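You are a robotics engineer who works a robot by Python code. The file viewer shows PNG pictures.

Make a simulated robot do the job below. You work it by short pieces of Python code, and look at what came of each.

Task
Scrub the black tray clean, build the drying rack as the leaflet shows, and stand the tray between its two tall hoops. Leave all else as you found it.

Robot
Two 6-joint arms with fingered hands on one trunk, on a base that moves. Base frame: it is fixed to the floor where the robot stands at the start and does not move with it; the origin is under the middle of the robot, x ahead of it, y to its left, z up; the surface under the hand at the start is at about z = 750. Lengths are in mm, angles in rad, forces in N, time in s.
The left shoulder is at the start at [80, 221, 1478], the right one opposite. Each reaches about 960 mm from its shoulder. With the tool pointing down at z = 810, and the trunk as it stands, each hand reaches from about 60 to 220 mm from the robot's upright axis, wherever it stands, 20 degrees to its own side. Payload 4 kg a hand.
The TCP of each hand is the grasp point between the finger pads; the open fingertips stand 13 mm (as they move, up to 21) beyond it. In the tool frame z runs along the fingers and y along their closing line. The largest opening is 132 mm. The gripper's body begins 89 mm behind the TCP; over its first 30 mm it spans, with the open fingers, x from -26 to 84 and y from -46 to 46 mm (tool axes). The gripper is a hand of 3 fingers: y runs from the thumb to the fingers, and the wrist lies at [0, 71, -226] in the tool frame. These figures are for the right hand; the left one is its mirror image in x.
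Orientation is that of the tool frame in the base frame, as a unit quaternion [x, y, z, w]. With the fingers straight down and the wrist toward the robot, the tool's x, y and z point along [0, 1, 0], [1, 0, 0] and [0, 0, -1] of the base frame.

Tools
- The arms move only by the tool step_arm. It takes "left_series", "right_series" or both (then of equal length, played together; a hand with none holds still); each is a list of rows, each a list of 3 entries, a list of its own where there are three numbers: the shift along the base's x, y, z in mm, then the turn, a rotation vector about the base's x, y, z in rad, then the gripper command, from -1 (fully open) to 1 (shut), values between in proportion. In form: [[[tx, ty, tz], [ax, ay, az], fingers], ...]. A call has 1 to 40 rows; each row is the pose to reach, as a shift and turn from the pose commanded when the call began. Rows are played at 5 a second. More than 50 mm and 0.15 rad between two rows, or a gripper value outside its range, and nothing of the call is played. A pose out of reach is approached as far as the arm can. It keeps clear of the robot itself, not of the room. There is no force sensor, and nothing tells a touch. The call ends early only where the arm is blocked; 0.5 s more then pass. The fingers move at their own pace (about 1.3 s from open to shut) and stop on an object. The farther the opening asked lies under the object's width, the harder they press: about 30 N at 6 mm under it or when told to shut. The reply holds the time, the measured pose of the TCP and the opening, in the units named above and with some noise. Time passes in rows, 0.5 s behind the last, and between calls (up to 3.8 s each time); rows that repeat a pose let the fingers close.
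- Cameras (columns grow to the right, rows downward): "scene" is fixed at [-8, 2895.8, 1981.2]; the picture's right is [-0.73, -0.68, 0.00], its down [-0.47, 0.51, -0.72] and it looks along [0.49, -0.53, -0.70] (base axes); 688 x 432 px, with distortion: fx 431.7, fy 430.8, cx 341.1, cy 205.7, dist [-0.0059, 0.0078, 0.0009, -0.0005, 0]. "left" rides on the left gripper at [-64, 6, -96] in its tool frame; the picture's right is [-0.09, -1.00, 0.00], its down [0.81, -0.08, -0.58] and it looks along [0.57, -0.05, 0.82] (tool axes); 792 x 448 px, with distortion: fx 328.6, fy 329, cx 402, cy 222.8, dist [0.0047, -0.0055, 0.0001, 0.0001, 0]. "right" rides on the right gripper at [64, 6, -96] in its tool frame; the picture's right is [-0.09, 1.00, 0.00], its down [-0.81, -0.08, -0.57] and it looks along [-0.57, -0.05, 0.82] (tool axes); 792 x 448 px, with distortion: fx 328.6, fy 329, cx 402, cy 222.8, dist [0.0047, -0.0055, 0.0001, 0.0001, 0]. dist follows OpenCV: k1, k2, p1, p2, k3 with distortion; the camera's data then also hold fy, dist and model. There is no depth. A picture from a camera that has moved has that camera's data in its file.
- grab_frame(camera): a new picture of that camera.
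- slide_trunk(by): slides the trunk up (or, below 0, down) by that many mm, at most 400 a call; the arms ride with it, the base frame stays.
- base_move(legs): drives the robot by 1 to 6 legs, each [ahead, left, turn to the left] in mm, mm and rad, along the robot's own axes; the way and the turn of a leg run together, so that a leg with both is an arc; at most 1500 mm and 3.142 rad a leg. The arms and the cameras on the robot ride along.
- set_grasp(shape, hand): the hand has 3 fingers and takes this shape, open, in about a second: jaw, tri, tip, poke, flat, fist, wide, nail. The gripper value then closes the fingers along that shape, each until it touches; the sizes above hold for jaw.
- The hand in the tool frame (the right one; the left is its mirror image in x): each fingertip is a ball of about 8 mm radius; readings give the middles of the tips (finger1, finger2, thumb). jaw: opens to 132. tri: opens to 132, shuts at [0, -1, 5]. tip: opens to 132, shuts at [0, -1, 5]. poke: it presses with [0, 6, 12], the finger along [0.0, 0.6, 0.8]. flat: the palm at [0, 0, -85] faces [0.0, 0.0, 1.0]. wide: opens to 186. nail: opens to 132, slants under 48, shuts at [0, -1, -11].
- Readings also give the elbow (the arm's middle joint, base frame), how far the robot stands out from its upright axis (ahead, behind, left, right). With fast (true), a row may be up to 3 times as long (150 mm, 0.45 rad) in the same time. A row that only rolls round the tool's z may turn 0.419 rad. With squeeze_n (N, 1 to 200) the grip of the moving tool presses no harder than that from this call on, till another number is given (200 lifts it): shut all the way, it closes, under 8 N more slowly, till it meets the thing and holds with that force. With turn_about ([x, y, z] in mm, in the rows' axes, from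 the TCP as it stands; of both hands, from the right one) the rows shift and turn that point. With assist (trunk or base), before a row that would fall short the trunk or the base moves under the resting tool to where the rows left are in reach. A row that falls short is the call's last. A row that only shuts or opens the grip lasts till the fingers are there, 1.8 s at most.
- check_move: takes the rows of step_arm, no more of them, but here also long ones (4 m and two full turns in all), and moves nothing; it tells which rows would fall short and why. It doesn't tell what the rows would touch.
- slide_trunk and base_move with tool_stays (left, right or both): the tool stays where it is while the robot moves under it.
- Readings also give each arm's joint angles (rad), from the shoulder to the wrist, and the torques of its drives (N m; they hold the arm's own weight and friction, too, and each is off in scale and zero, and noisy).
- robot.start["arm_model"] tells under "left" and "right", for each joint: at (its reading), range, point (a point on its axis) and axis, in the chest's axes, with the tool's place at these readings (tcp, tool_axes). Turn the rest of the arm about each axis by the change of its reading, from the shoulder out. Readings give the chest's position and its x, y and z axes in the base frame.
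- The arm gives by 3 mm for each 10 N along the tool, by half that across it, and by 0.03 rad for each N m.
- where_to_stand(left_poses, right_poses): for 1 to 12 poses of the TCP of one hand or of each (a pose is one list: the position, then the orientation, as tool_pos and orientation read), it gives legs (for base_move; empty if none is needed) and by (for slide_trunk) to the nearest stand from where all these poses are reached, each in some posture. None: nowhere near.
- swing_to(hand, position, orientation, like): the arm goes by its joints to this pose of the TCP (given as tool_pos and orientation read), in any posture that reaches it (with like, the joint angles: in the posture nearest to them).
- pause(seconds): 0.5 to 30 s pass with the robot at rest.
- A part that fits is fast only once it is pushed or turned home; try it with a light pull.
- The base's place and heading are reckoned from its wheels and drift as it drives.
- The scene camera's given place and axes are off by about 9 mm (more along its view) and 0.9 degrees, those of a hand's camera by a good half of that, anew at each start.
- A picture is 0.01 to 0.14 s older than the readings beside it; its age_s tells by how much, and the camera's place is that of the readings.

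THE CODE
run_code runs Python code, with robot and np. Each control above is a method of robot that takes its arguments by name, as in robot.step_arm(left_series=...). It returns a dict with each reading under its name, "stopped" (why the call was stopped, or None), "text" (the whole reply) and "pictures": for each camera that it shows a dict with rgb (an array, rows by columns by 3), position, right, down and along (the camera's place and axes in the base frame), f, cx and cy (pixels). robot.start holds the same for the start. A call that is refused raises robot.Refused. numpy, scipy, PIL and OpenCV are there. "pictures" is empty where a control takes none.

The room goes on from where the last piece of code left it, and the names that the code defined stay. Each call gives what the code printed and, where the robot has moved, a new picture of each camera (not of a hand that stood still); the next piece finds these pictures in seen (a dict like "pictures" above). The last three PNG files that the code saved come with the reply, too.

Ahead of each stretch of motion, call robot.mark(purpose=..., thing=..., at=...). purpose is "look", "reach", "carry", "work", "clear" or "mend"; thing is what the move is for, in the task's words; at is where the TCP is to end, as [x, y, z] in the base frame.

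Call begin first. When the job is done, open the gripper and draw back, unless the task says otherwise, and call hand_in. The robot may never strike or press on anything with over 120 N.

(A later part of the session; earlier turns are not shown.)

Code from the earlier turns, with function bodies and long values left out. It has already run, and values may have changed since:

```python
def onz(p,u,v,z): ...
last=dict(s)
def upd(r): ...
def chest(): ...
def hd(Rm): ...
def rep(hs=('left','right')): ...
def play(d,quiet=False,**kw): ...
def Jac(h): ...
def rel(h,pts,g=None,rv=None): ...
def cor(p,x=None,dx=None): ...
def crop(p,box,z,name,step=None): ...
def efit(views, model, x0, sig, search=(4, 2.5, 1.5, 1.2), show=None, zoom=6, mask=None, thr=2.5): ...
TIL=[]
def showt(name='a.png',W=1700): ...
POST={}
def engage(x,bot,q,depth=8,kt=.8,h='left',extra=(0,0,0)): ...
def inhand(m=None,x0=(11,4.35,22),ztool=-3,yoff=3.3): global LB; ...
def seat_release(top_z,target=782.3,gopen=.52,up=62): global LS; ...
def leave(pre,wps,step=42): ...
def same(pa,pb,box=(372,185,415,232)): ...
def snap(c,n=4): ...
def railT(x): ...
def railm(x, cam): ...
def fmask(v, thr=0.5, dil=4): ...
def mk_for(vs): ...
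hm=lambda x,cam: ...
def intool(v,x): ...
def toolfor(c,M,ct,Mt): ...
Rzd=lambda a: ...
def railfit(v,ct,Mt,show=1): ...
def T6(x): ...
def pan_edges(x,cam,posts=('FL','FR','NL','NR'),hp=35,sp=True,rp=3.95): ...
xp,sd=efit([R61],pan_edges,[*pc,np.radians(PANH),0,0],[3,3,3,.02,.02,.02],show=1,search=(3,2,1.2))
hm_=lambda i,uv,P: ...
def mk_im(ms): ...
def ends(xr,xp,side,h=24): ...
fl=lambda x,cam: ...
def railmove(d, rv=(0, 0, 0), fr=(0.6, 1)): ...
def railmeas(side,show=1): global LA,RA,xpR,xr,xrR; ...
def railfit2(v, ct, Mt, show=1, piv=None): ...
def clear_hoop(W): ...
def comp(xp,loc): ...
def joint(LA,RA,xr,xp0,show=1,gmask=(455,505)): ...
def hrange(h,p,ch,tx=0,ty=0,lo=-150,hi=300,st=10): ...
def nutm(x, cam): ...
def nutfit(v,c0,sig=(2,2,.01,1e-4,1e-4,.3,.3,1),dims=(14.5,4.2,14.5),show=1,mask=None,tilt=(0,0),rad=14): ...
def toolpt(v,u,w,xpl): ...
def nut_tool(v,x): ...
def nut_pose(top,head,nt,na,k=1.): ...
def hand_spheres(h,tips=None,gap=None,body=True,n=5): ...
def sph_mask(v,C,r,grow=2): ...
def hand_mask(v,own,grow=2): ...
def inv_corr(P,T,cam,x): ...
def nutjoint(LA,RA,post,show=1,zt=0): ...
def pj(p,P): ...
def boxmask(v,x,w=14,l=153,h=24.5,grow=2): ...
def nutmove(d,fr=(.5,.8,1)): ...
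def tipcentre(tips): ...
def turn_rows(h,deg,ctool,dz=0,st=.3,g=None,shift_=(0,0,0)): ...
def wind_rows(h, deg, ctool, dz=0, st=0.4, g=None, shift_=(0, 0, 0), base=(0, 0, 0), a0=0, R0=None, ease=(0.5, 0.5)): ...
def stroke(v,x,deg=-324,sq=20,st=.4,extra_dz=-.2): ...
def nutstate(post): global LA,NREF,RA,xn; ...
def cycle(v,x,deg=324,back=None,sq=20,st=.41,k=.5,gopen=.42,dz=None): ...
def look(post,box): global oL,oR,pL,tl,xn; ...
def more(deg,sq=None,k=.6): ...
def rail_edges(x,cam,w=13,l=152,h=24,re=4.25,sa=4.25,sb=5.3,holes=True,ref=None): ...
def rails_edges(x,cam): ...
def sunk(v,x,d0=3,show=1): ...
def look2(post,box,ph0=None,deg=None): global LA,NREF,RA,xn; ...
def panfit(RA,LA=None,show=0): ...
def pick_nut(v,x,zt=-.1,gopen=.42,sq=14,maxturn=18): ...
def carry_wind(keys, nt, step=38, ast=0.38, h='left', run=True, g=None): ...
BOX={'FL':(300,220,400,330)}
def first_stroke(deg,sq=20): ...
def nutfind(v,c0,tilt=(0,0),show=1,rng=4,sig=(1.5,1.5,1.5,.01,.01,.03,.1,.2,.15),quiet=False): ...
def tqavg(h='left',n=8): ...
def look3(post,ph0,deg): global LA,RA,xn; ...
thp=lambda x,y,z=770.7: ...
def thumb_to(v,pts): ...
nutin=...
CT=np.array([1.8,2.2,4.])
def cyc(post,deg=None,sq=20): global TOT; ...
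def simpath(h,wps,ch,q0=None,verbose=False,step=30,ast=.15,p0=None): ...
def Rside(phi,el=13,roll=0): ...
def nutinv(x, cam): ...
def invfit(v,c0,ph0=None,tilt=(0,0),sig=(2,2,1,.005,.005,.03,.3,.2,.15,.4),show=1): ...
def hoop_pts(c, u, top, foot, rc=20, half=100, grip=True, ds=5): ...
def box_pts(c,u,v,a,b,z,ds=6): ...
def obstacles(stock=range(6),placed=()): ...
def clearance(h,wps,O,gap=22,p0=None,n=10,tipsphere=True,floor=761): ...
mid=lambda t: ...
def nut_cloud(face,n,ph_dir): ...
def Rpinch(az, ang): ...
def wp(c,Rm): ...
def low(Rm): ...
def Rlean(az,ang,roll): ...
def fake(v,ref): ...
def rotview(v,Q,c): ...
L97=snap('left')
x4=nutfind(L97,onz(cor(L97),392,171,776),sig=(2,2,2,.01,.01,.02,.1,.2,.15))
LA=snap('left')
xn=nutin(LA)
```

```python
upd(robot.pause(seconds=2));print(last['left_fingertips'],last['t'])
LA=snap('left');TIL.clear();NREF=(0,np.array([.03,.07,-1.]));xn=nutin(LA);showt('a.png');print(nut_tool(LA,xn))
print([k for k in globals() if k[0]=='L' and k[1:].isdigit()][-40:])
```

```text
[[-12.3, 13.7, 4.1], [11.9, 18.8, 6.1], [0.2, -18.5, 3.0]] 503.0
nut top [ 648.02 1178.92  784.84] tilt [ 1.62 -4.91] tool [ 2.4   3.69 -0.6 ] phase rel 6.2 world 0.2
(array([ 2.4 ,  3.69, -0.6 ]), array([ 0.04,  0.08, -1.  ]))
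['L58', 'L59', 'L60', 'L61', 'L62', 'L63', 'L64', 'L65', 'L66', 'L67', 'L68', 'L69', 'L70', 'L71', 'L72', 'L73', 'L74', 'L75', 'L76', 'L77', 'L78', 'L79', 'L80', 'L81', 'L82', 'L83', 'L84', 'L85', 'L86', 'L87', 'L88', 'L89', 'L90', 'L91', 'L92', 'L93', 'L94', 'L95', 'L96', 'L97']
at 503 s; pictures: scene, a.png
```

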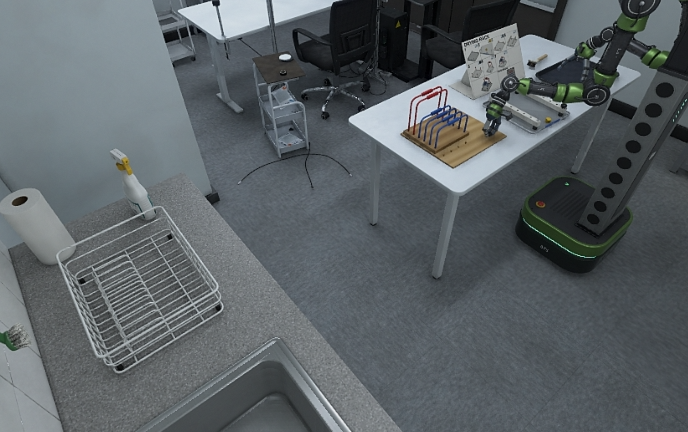

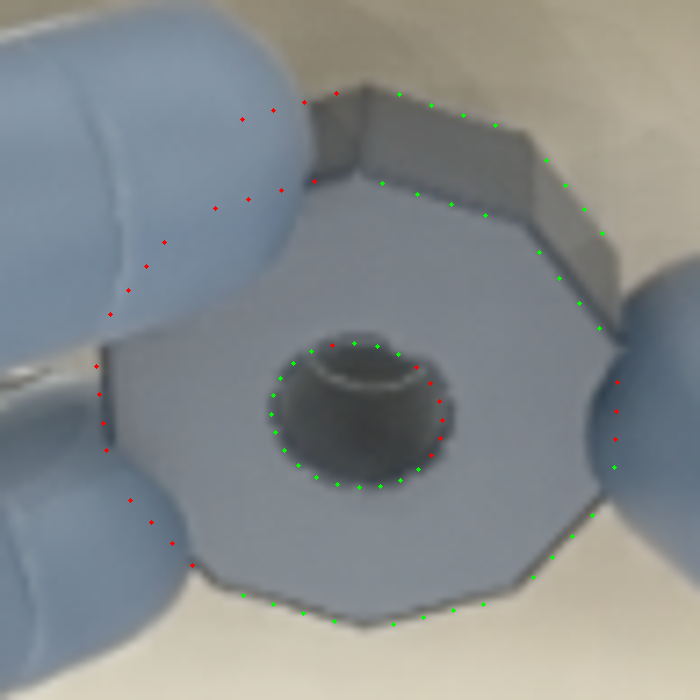

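```python
upd(robot.slide_trunk(by=175));rep();print(last['chest position'],last['left_fingertips'])
LA=snap('left');TIL.clear();xn=nutin(LA,show=0);nt4,na4=nut_tool(LA,xn);print(nt4,na4)
PN=np.array(POST['NL']);print(PN,BOX)
c0=xn[:3]
for dh in (215,225,235,245):
    keys=[(c0+(PN-c0)*[.5,.5,0]+[0,0,-35],dh*.5),(PN+[0,0,55],dh*.92),(PN+[0,0,21],dh)]
    carry_wind(keys,nt4,run=False)
```

```text
left [ 647.2 1181.5  959.4] head -6.1 z [-0.002, 0.0, -1.0] gap 21.0 q [0.578, -0.075, 0.0, 1.691, -0.62, -1.279, -2.016] tq [-0.27, 7.17, -0.15, 6.67, -0.35, -0.12, -0.1]
right [ 537.   557.9 1053.1] head -108.4 z [0.111, 0.356, -0.928] gap 131.9 q [0.003, -0.49, 0.0, 2.248, 0.222, -1.012, -2.889] tq [-0.62, -0.3, 0.37, 11.3, 0.04, 0.46, -0.06]
[204.3, 761.7, 1585.4] [[-12.1, 13.9, 5.1], [11.9, 18.3, 5.0], [0.2, -18.5, 3.0]]
nut top [ 647.54 1178.81  960.04] tilt [ 0.4  -4.38] tool [ 2.2   3.55 -0.76] phase rel 6.6 world 0.6
[ 2.2   3.55 -0.76] [ 0.01  0.08 -1.  ]
[512.44 966.97 816.65] {'FL': (300, 220, 400, 330), 'NR': (465, 75, 565, 185), 'NL': (455, 170, 555, 280)}
11 left hand would fall short: row 4, 5, 6, 7, 8, 9, 10, 11 (row 4: joint 5 at its end (1 is at the shoulder); short by 13.0 mm and 0.175 rad; another posture of the arm reaches the last pose; with assist the robot looks for a place from which the rows are in rea
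12 left hand would fall short: row 4, 5, 6, 7, 8, 9, 10, 11, 12 (row 4: joint 5 at its end (1 is at the shoulder); short by 7.0 mm and 0.105 rad; no clear posture reaches the last pose from here; it does with the base 71.0 mm ahead and 71.0 to the left; it does w
12 left hand would fall short: row 4, 5, 6, 7, 8, 9, 10, 11, 12 (row 4: joint 5 at its end (1 is at the shoulder); short by 9.0 mm and 0.14 rad; no clear posture reaches the last pose from here; it does with the base 71.0 mm ahead and 71.0 to the left; it does wi
13 left hand would fall short: row 4, 5, 6, 7, 8, 9, 10, 11, 12, 13 (row 4: joint 5 at its end (1 is at the shoulder); short by 5.0 mm and 0.087 rad; no clear posture reaches the last pose from here; it does with the base 71.0 mm ahead and 71.0 to the left; it do
at 506 s; pictures: scene, right, left
```

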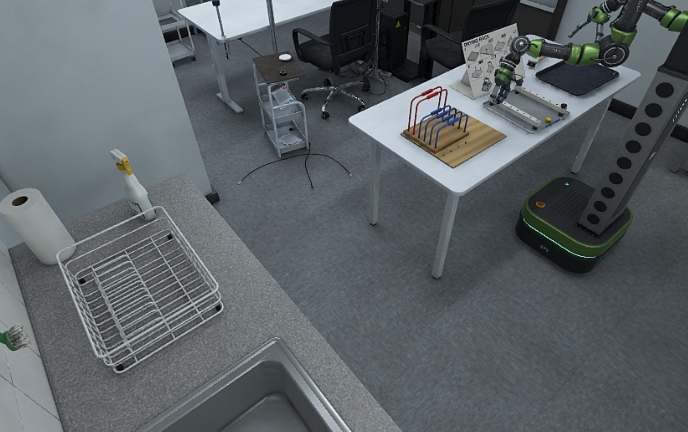

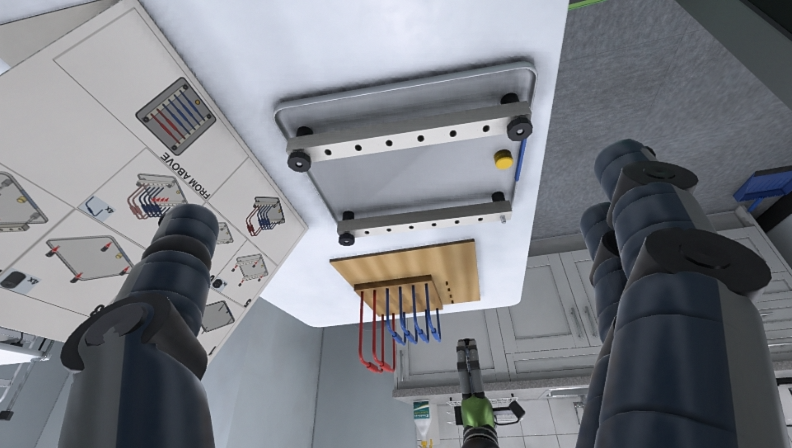

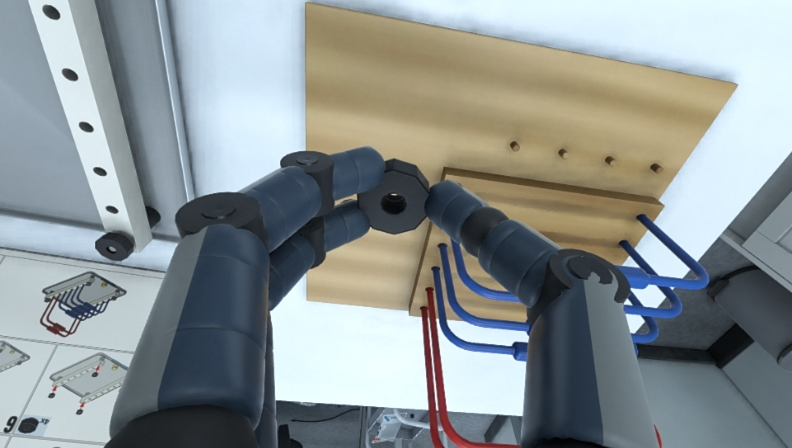

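```python
for dh in (220,230):
  for k1 in ((.45,-75,35),(.5,-95,45)):
    keys=[(c0+(PN-c0)*[k1[0],k1[0],0]+[0,0,k1[1]],k1[2]),(c0+(PN-c0)*[.75,.75,0]+[0,0,-115],75),(PN+[0,0,26],dh*.75),(PN+[0,0,21],dh)]
    carry_wind(keys,nt4,run=False)
print(hrange('left',PN+[0,0,21],chest()));print(hrange('left',PN+[0,0,3],chest()))
```

```text
14 every row is in reach
left fingertips at the last pose, as now bent (base frame): [[520.0, 982.0, 832.0], [498.0, 972.0, 832.0], [528.0, 949.0, 834.0]]
14 every row is in reach
left fingertips at the last pose, as now bent (base frame): [[520.0, 982.0, 832.0], [498.0, 972.0, 832.0], [528.0, 949.0, 834.0]]
14 left hand would fall short: row 14 (row 14: the arm would meet the robot's body; short by 1.0 mm and 0.209 rad; no clear posture reaches the last pose from here; it does with the base 71.0 mm ahead and 71.0 to the left; it does with the tool turned by [-0.262,
14 left hand would fall short: row 14 (row 14: the arm would meet the robot's body; short by 1.0 mm and 0.209 rad; no clear posture reaches the last pose from here; it does with the base 71.0 mm ahead and 71.0 to the left; it does with the tool turned by [-0.262,
######.###################################.##
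######.###################################.##
at 506 s; pictures: scene
```

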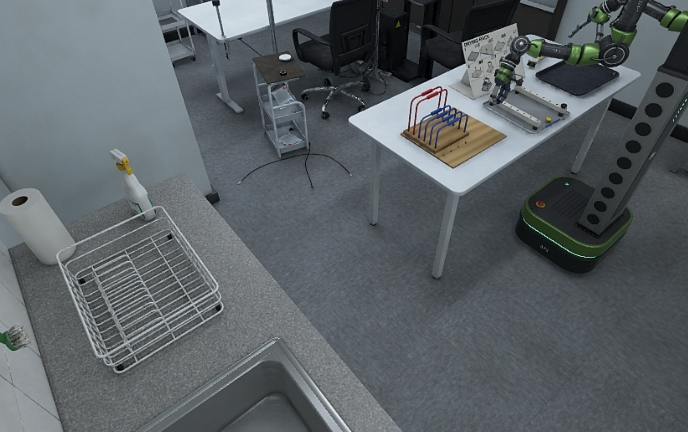

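```python
dh=216
keys=[(c0+(PN-c0)*[.45,.45,0]+[0,0,-75],35),(c0+(PN-c0)*[.75,.75,0]+[0,0,-112],75),(PN+[0,0,27],dh*.75),(PN+[0,0,21],dh)]
assert carry_wind(keys,nt4)
LA=snap('left');RA=snap('right');TIL.clear();NREF=(nt4,na4)
xn,pL,oL,tl,oR=nutjoint(LA,RA,'NL');showt('a.png');crop(RA,BOX['NL'],8,'b.png');print(last['left_fingertips'])
```

```text
14 every row is in reach
left fingertips at the last pose, as now bent (base frame): [[521.0, 981.0, 832.0], [498.0, 973.0, 832.0], [527.0, 948.0, 834.0]]
left [517.5 963.5 838.1] head -150.1 z [-0.006, 0.0, -1.0] gap 18.7 q [0.49, -0.44, 0.0, 1.616, 0.759, -1.154, 1.452] tq [-0.55, -0.37, -0.22, 6.28, 0.58, -0.25, -0.08]
nut top [512.34 962.82 837.57] tilt [0.92 3.17] tool [1.82 3.87 0.2 ] phase rel 6.2 world 0.1
left : bottom-post [ 1.95 -2.63  6.36] tilt [0.32 3.11] pan [620.66 835.72 816.94] [-13.52  -0.17  -0.18]
right: bottom-post [ 2.89 -2.79  5.78] ray [-0.18  0.85 -0.5 ]
[[-12.1, 13.9, 5.1], [11.9, 18.3, 5.0], [-0.3, -17.7, 3.9]]
at 509 s; pictures: scene, left, a.png, b.png
```

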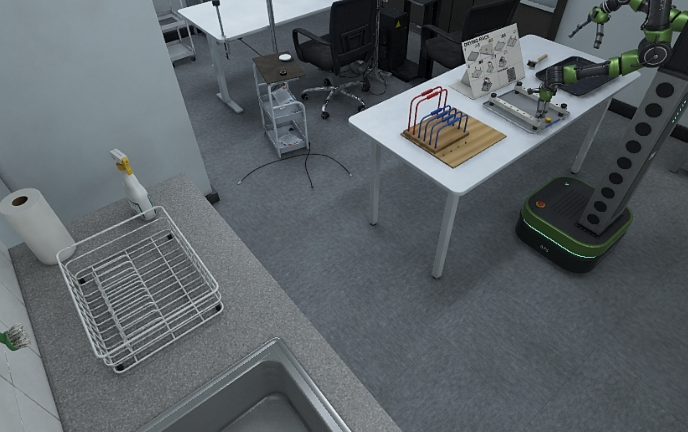

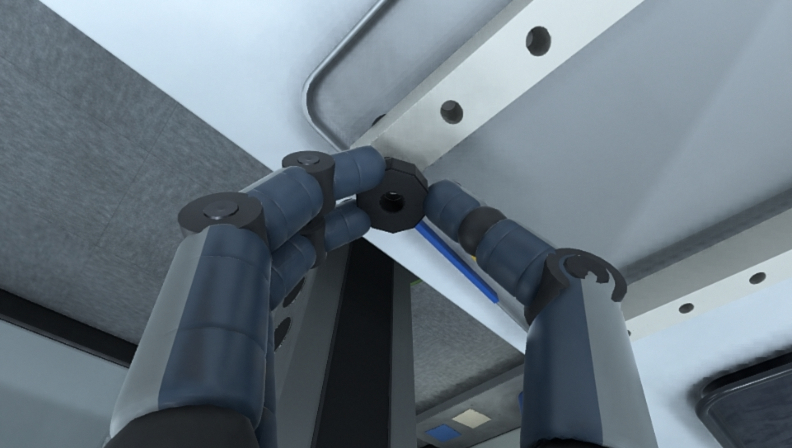

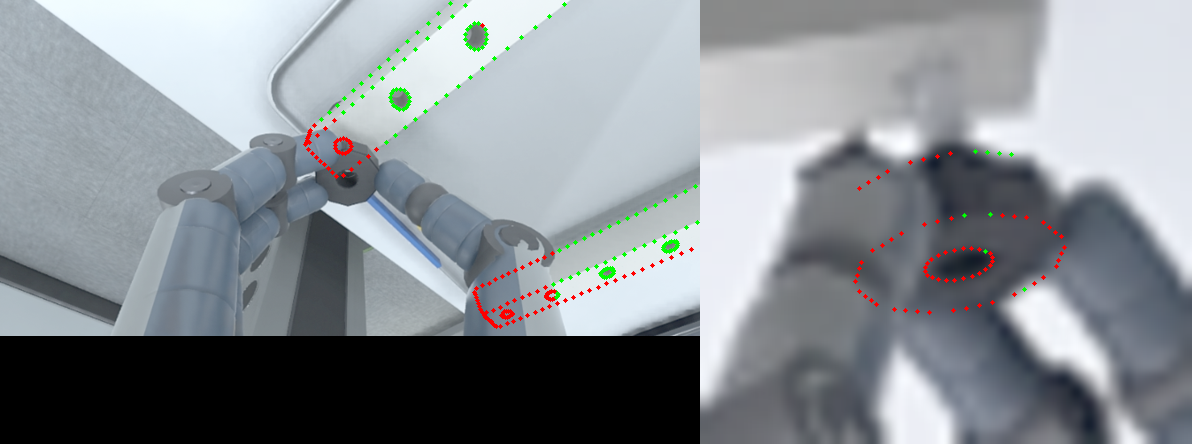

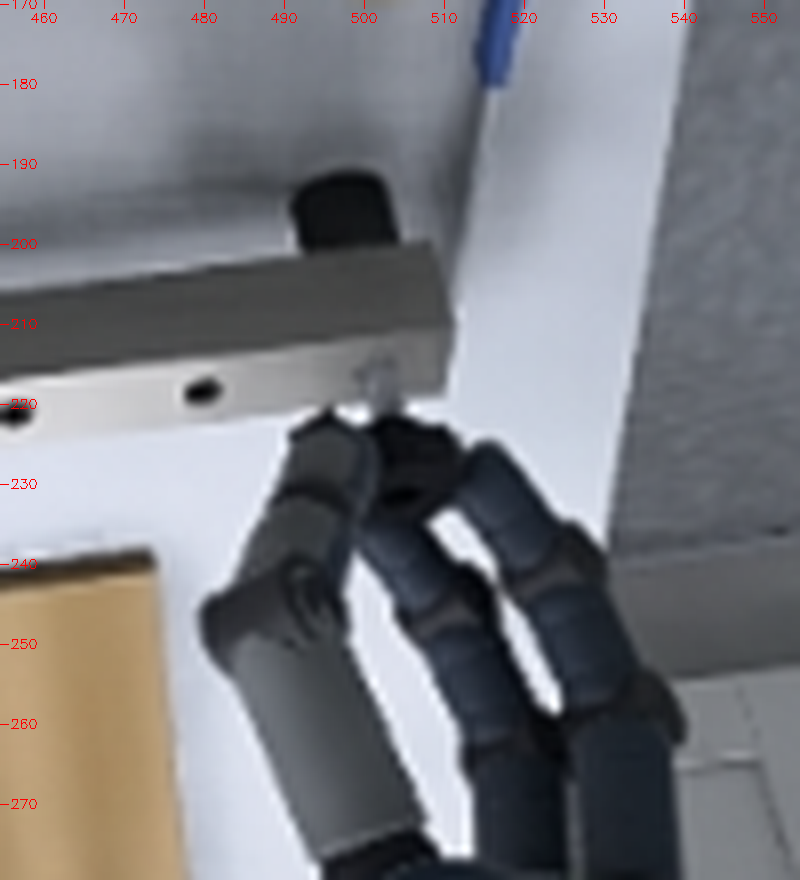

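```python
nutmove([-2.2,2.65,-(6.2+8.2)],fr=(.3,.55,.8,1))
look2('NL',BOX['NL']);showt('a.png')
```

```text
F [-5.06  2.48  9.35]
nut top [510.93 967.32 824.22] tilt [ 0.25 -0.05] tool [ 1.91  3.33 -1.11] phase rel 8.4 world 2.2
tip below top 6.58
[[-12.5, 12.7, 5.9], [12.2, 16.7, 4.7], [-0.1, -16.7, 3.0]]
at 511 s; pictures: scene, left, b.png, a.png
```

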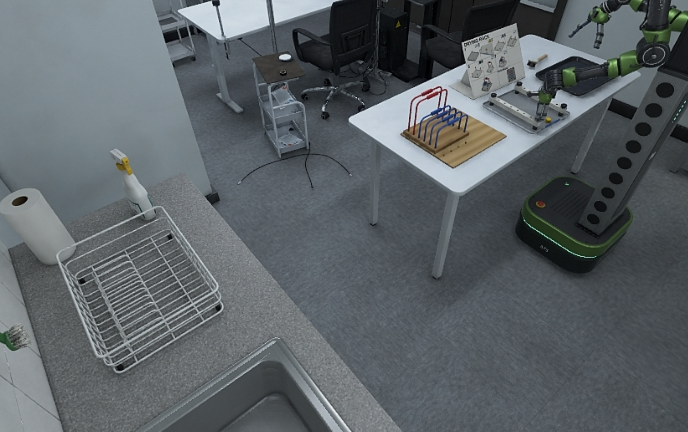

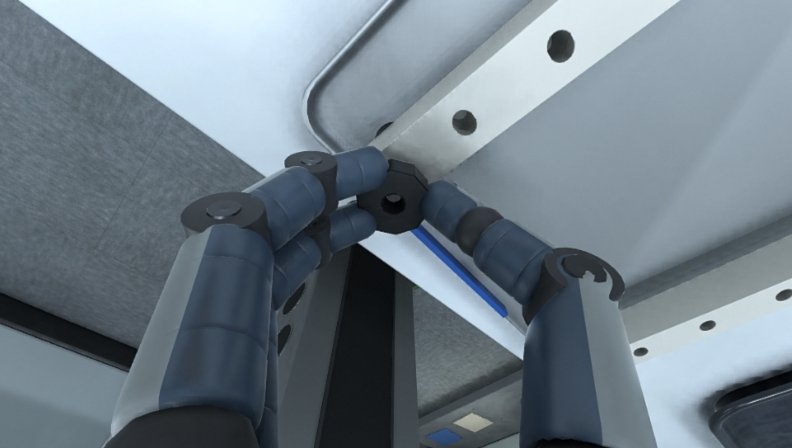

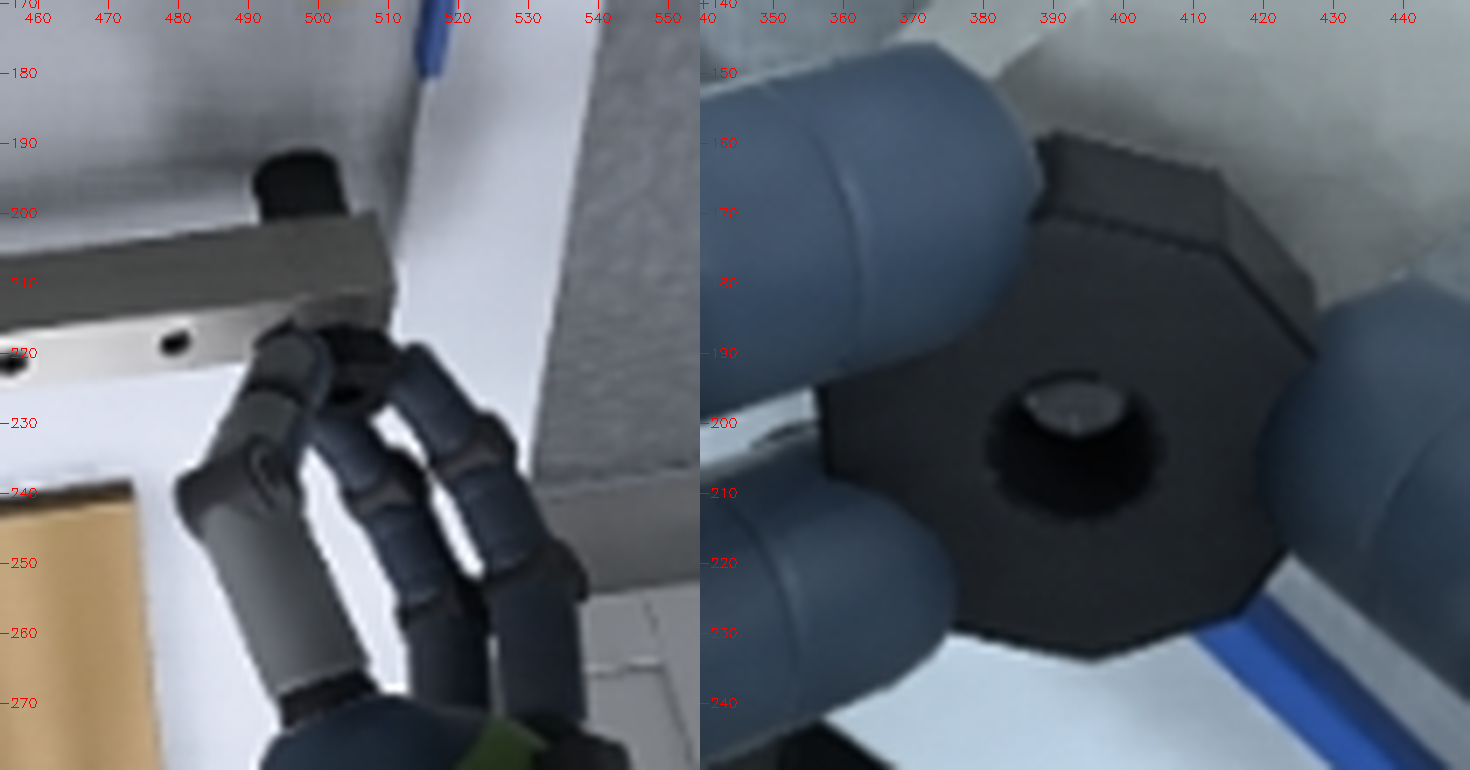

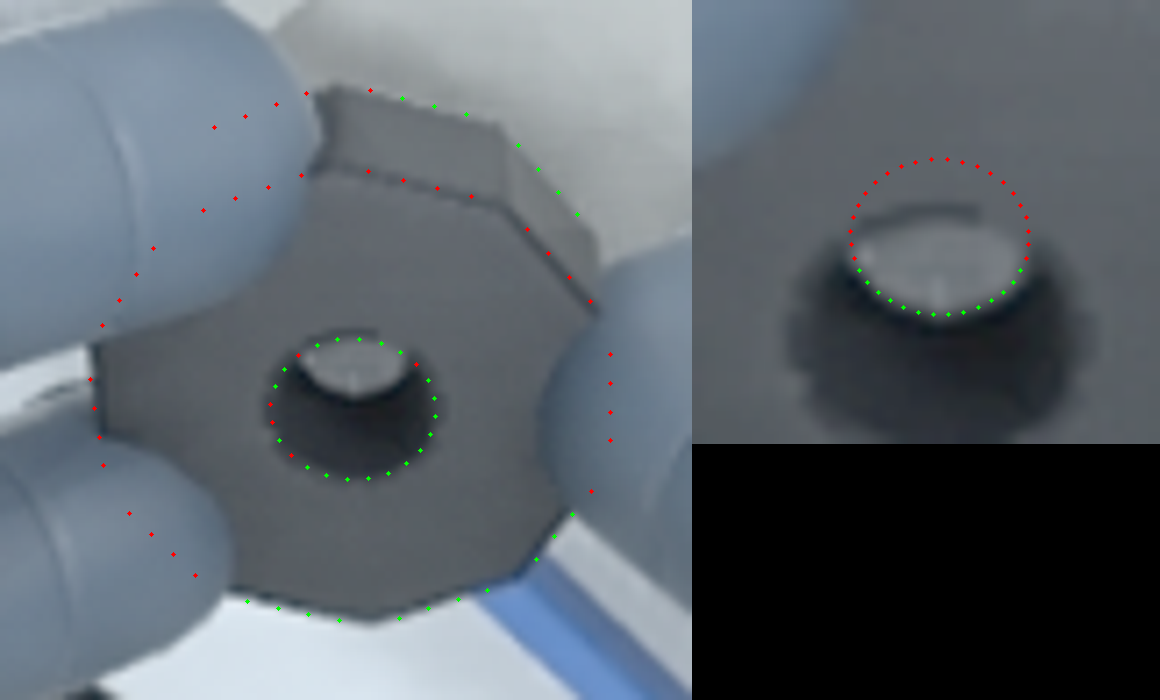

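```python
robot.mark(purpose='work',thing='fourth nut: screw it down',at=list(map(float,LA['tp'])))
for d_ in (280,288,294):
    print(d_,robot.check_move(left_series=wind_rows('left',-d_,CT,g=1,R0=LA['tR']))['text'][:150])
ph0=np.degrees(xn[8]);first_stroke(286,sq=18);look3('NL',ph0,286)
```

```text
280 every row is in reach
left fingertips at the last pose, as now bent (base frame): [[499.0, 977.0, 818.0], [504.0, 953.0, 819.0], [530.0, 975.0, 820.0]
288 every row is in reach
left fingertips at the last pose, as now bent (base frame): [[500.0, 979.0, 818.0], [502.0, 954.0, 819.0], [531.0, 973.0, 820.0]
294 every row is in reach
left fingertips at the last pose, as now bent (base frame): [[501.0, 980.0, 818.0], [501.0, 956.0, 819.0], [532.0, 971.0, 820.0]
left [515.8 968.9 823.1] head -76.0 z [-0.004, 0.001, -1.0] gap 18.3 q [0.044, -0.522, 0.0, 1.609, -0.51, -0.478, -2.402] tq [-0.01, -3.24, 0.35, 4.05, -0.11, -0.44, -0.22]
nut top [513.02 964.28 822.54] tilt [0.45 0.63] tool [ 2.45  2.6  -0.51] phase rel 9.7 world 5.5
tip below top 5.75 nut turned -3.3 (mod 36), hand 286.0 [[-11.5, 11.7, 3.8], [11.8, 14.2, 3.8], [0.0, -16.9, 3.1]]
at 514 s; pictures: scene, left, b.png
```

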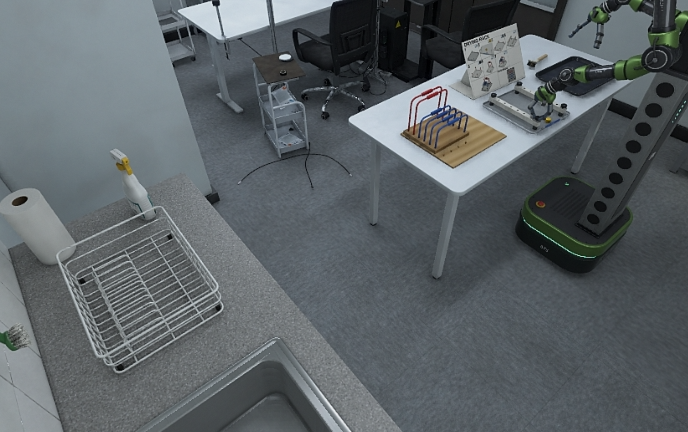

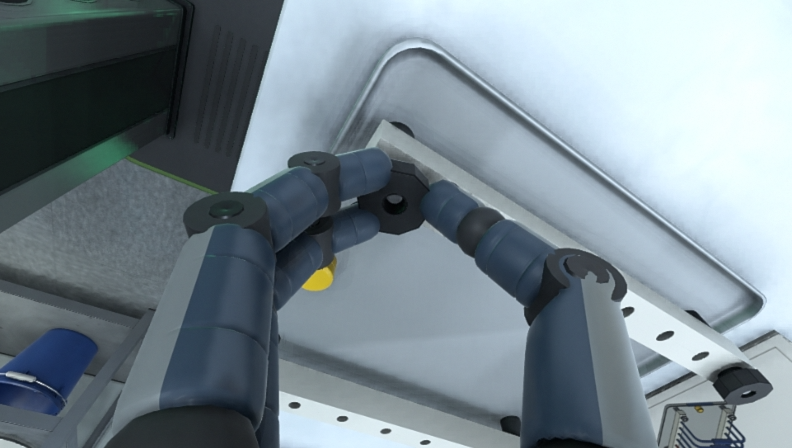

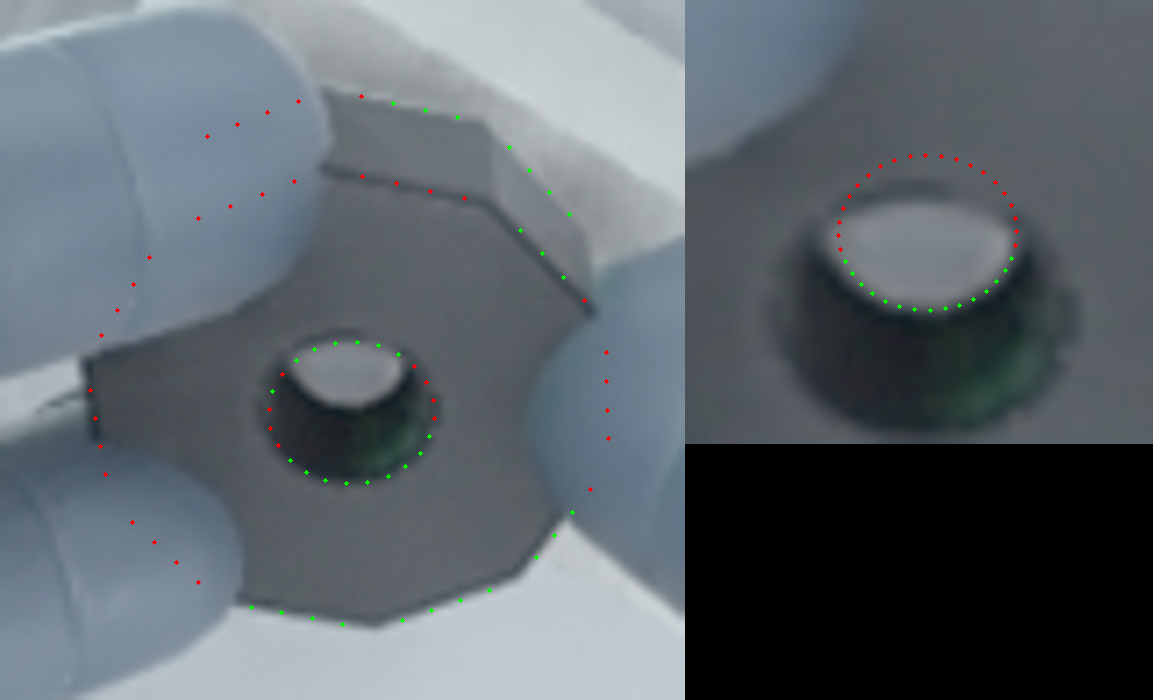

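```python
TOT=284.7
def cyc2(post,deg=None,sq=20,hi=212,lo=-80):
    global TOT
    h=hd(LA['tR']);h=h if h>-100 else h+360
    ph=(np.degrees(xn[8])-h-2+18)%36-18
    back=ph+36*np.floor((hi-h-ph)/36);deg=min(h+back-lo,deg or 999);ph0=np.degrees(xn[8])
    cycle(LA,xn,deg=deg,back=back,sq=sq);look3(post,ph0,deg)
    sl=(deg-(ph0-np.degrees(xn[8]))+9)%36-9;TOT+=deg-sl;print('back %.0f turn %.0f lag %.1f total %.0f'%(back,deg,sl,TOT))
cyc2('NL')
```

```text
left [515.4 971.2 821.1] head -80.5 z [-0.006, 0.005, -1.0] gap 19.4 q [0.084, -0.522, 0.0, 1.604, -0.382, -0.433, -2.608] tq [-0.94, -1.28, -0.56, 5.59, 0.47, 0.51, 0.14]
nut top [513.24 965.85 821.08] tilt [0.26 0.15] tool [ 4.4   3.13 -0.98] phase rel 5.1 world 32.5
tip below top 4.85 nut turned 8.9 (mod 36), hand 263.5 [[-11.8, 14.7, 4.8], [12.5, 19.0, 4.9], [-0.2, -17.2, 4.1]]
back 260 turn 263 lag 2.5 total 546
at 522 s; pictures: scene, left, b.png
```

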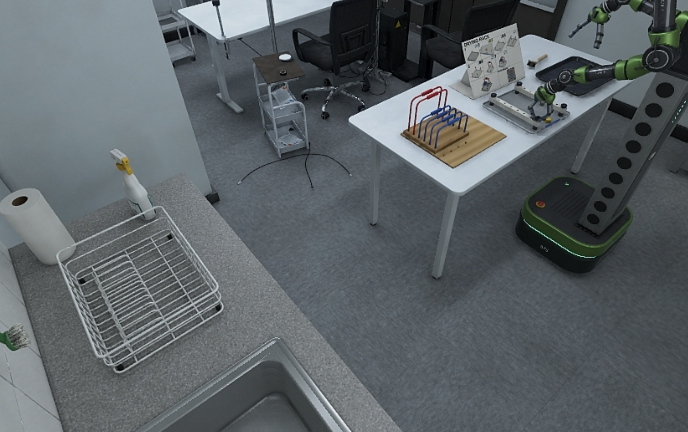

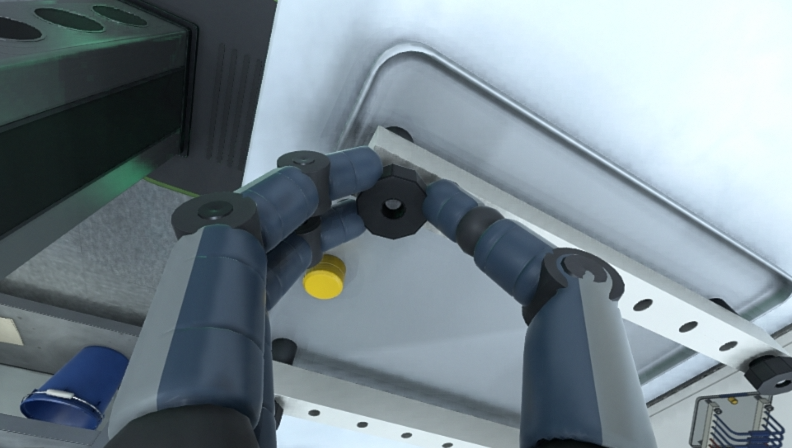

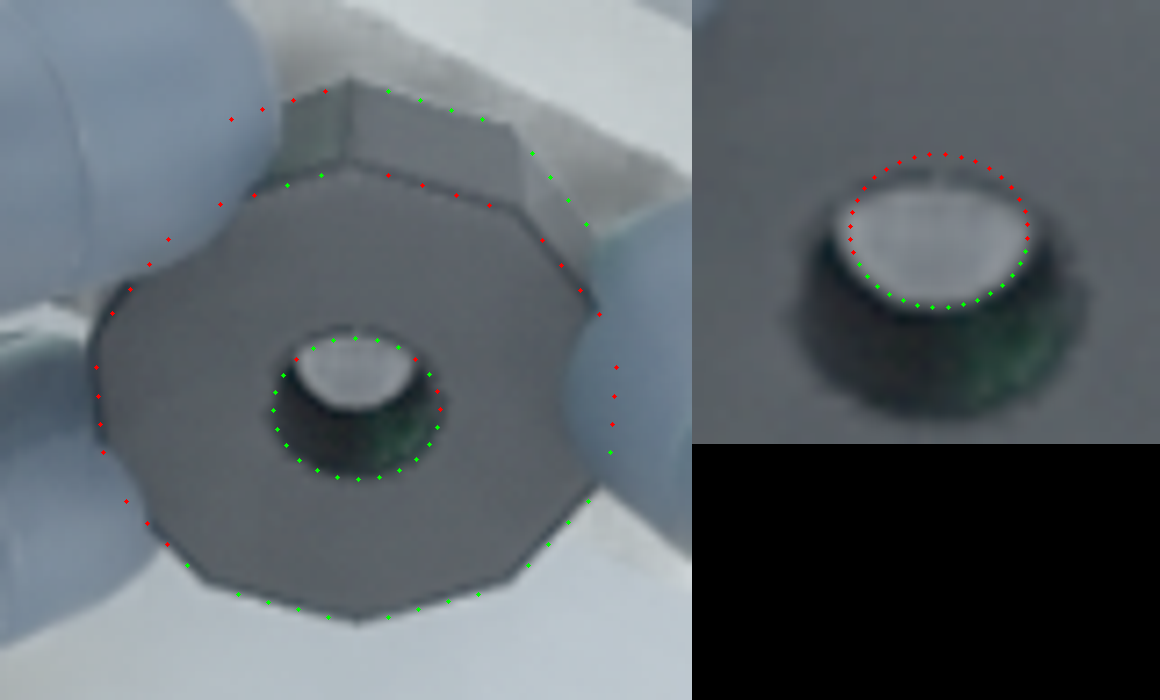

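```python
cyc2('NL')
d_=sunk(LA,xn,show=0)
if d_<4.4: cyc2('NL')
```

```text
left [517.  968.1 821.3] head -79.4 z [-0.004, -0.005, -1.0] gap 20.9 q [0.073, -0.518, 0.0, 1.6, -0.414, -0.438, -2.55] tq [-1.36, -2.74, 0.19, 4.51, -0.34, -0.4, -0.24]
nut top [512.92 966.44 821.36] tilt [0.42 0.6 ] tool [ 1.62  3.72 -0.93] phase rel 7.2 world 35.9
tip below top 3.76 nut turned -3.4 (mod 36), hand 290.5 [[-12.1, 17.7, 3.3], [11.1, 16.4, 4.5], [0.2, -16.3, 3.0]]
back 291 turn 291 lag 5.9 total 830
left [515.7 970.  820.9] head -80.2 z [-0.006, 0.002, -1.0] gap 20.9 q [0.075, -0.52, 0.0, 1.6, -0.407, -0.436, -2.574] tq [-1.05, -3.79, -0.03, 4.34, 0.53, -0.21, 0.01]
nut top [513.1  964.86 820.11] tilt [0.35 0.38] tool [ 3.44  3.16 -0.56] phase rel 1.8 world 29.6
tip below top 2.76 nut turned 6.2 (mod 36), hand 257.9 [[-12.3, 14.9, 5.2], [12.1, 18.9, 4.4], [0.3, -16.9, 3.0]]
back 257 turn 258 lag -0.4 total 1089
at 539 s; pictures: scene, b.png
```

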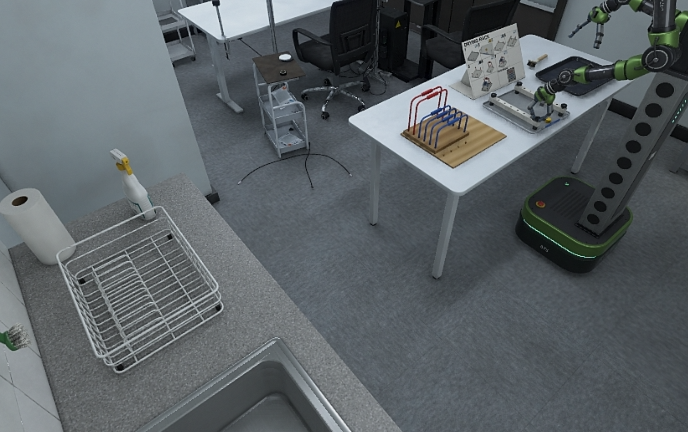

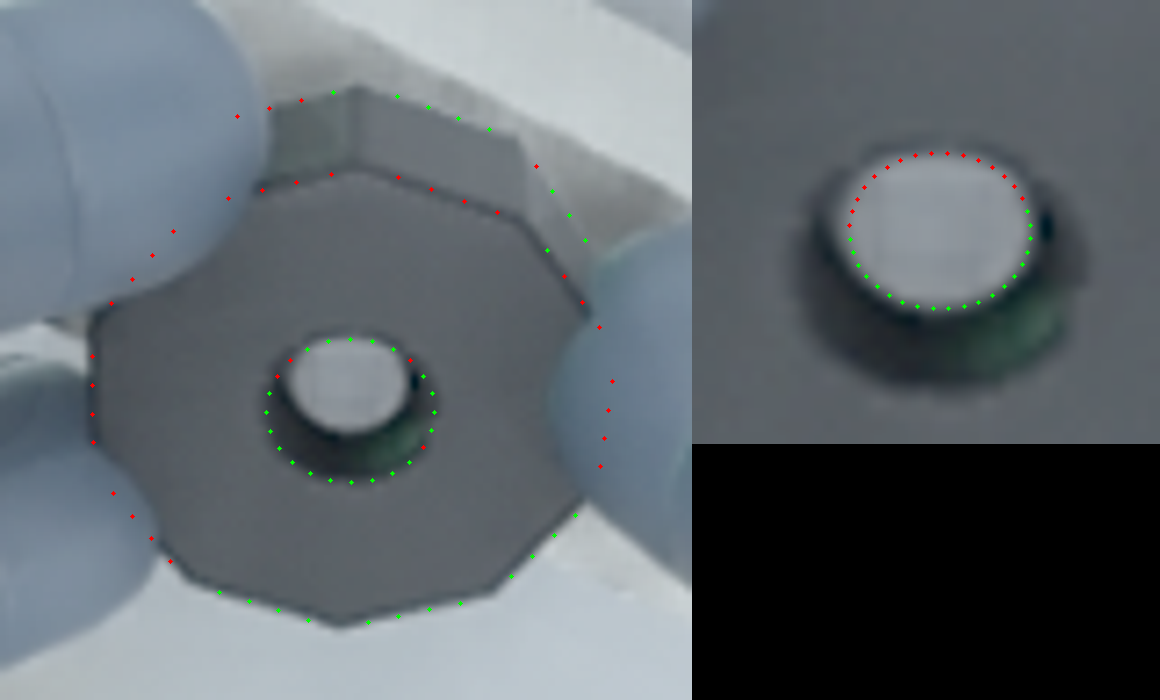

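```python
cyc2('NL')
```

```text
left [515.6 967.9 820.1] head -79.9 z [-0.003, -0.003, -1.0] gap 20.3 q [0.079, -0.52, 0.0, 1.599, -0.396, -0.426, -2.576] tq [0.1, -3.07, 0.03, 4.79, 0.01, -0.15, -0.27]
nut top [513.35 964.48 818.93] tilt [0.82 0.22] tool [ 1.53  2.69 -0.06] phase rel 8.0 world 0.0
tip below top 1.87 nut turned 29.6 (mod 36), hand 287.6 [[-11.6, 16.9, 3.9], [11.8, 15.4, 4.6], [0.3, -16.9, 3.0]]
back 288 turn 288 lag 6.0 total 1370
at 548 s; pictures: scene, b.png
```

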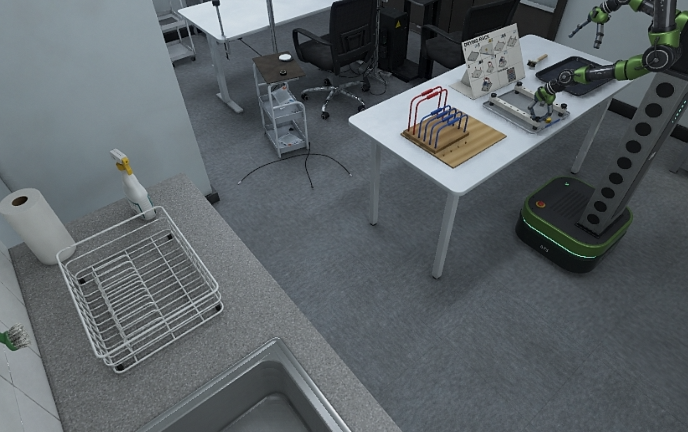

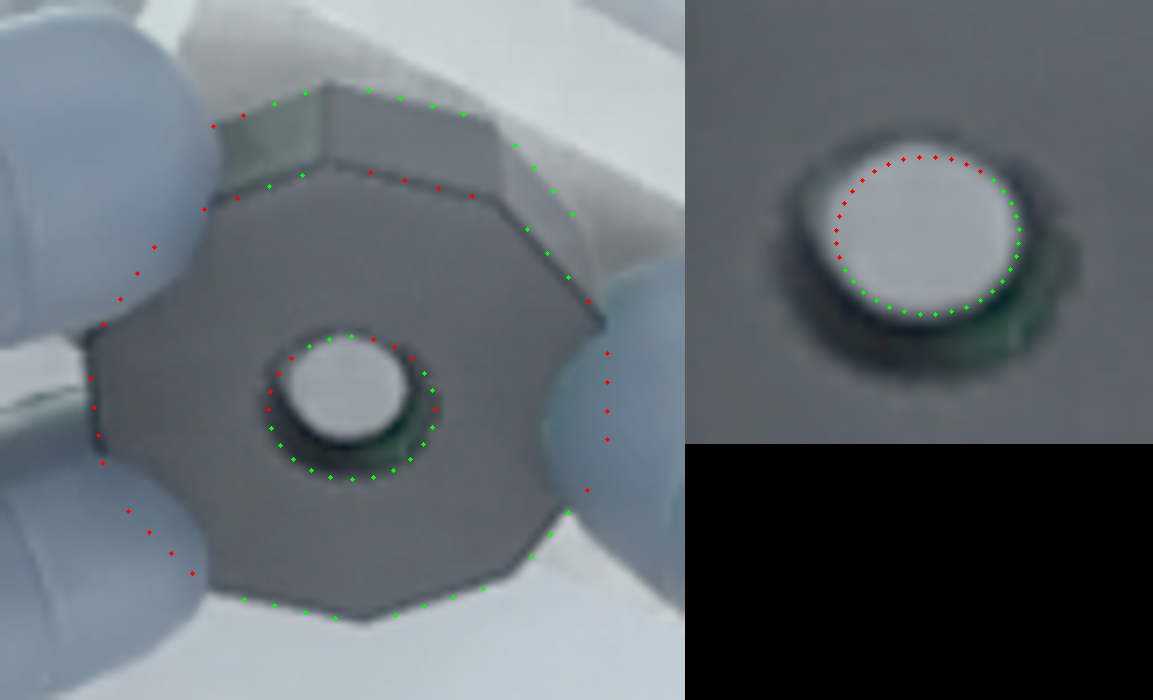

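```python
cyc2('NL',deg=200)
```

```text
left [505.3 972.8 817.1] head -21.1 z [-0.011, 0.006, -1.0] gap 19.2 q [-0.204, -0.407, 0.0, 1.531, -0.75, -1.239, -1.286] tq [-3.26, 7.81, 0.17, 9.88, 0.42, 2.56, 0.72]
nut top [513.24 967.36 818.65] tilt [ 0.12 -0.03] tool [10.02  4.16 -0.65] phase rel 6.6 world 21.5
tip below top 0.02 nut turned 14.6 (mod 36), hand 200.0 [[-12.4, 6.2, 2.1], [12.7, 20.5, 5.3], [-0.1, -15.6, 2.6]]
back 258 turn 200 lag 5.4 total 1565
at 556 s; pictures: scene, left, b.png
```

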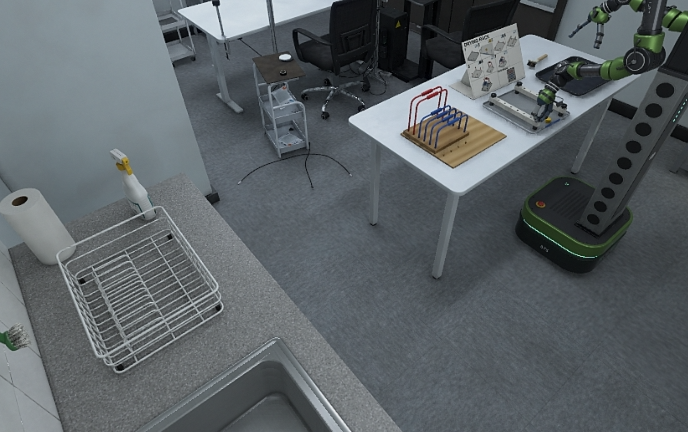

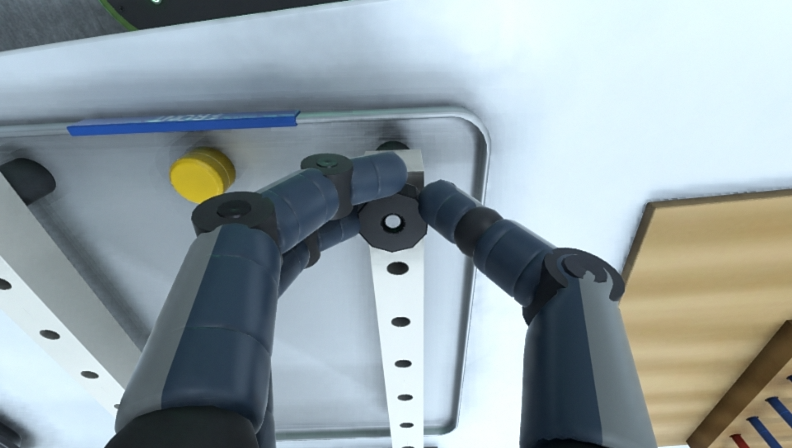

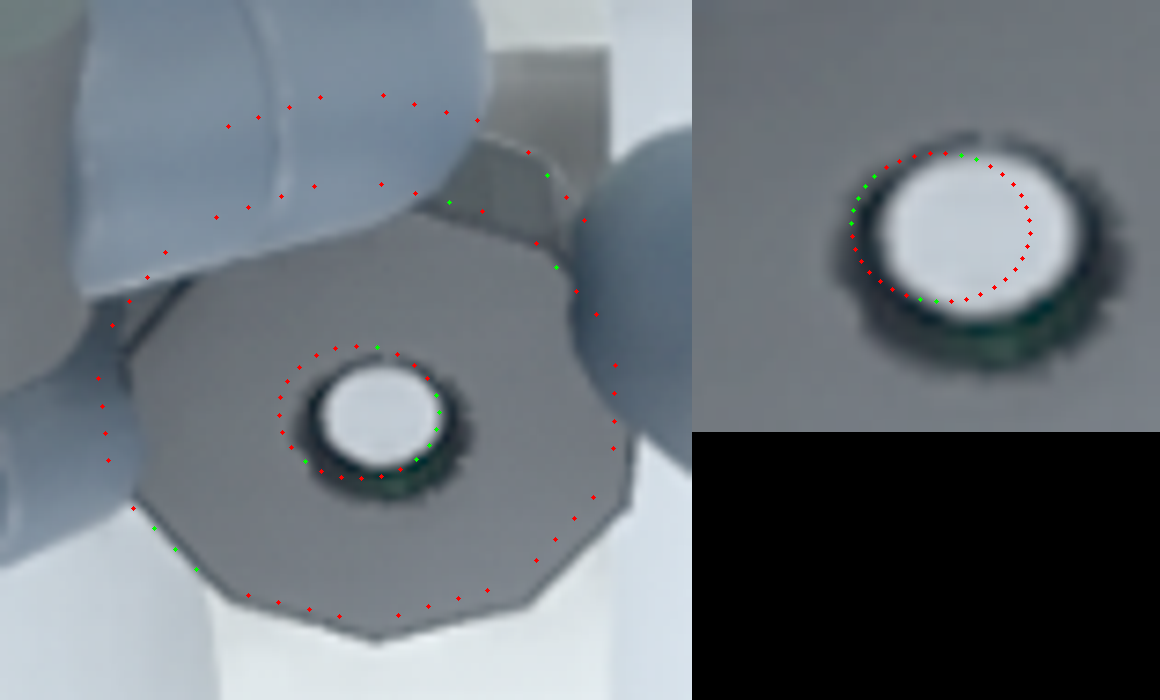

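```python
TIL.clear();xn=nutfind(LA,onz(cor(LA),393,222.5,818.5),rng=3);print(sunk(LA,xn));showt('a.png')
mL=hand_mask(LA,LA)|sph_mask(LA,np.array([np.array(POST[k])+[0,0,-3] for k in POST]),[16]*4,2)
hR=hand_mask(RA,LA,3)|hand_mask(RA,RA)|sph_mask(RA,np.array([np.array(POST[k])+[0,0,-3] for k in POST]),[16]*4,2)
pR,_=efit([RA],rails_edges,xp,[3,3,3,.02,.02,.02],search=(5,3,2,1.2),mask=mk_im([hR]),show=1);print(pR[:3],np.degrees(pR[3:]),xp[:3],np.degrees(xp[3:]));showt('b.png')
```

```text
nut top [515.03 968.21 818.8 ] tilt [0.54 0.16] tool [11.38  2.72 -0.82] phase rel 4.4 world 19.3
1.4640479012551477
[621.62 839.71 816.04] [-13.65   0.06   0.21] [622.37 837.77 817.31] [-13.54   0.    -0.07]
at 556 s; pictures: a.png, b.png
```

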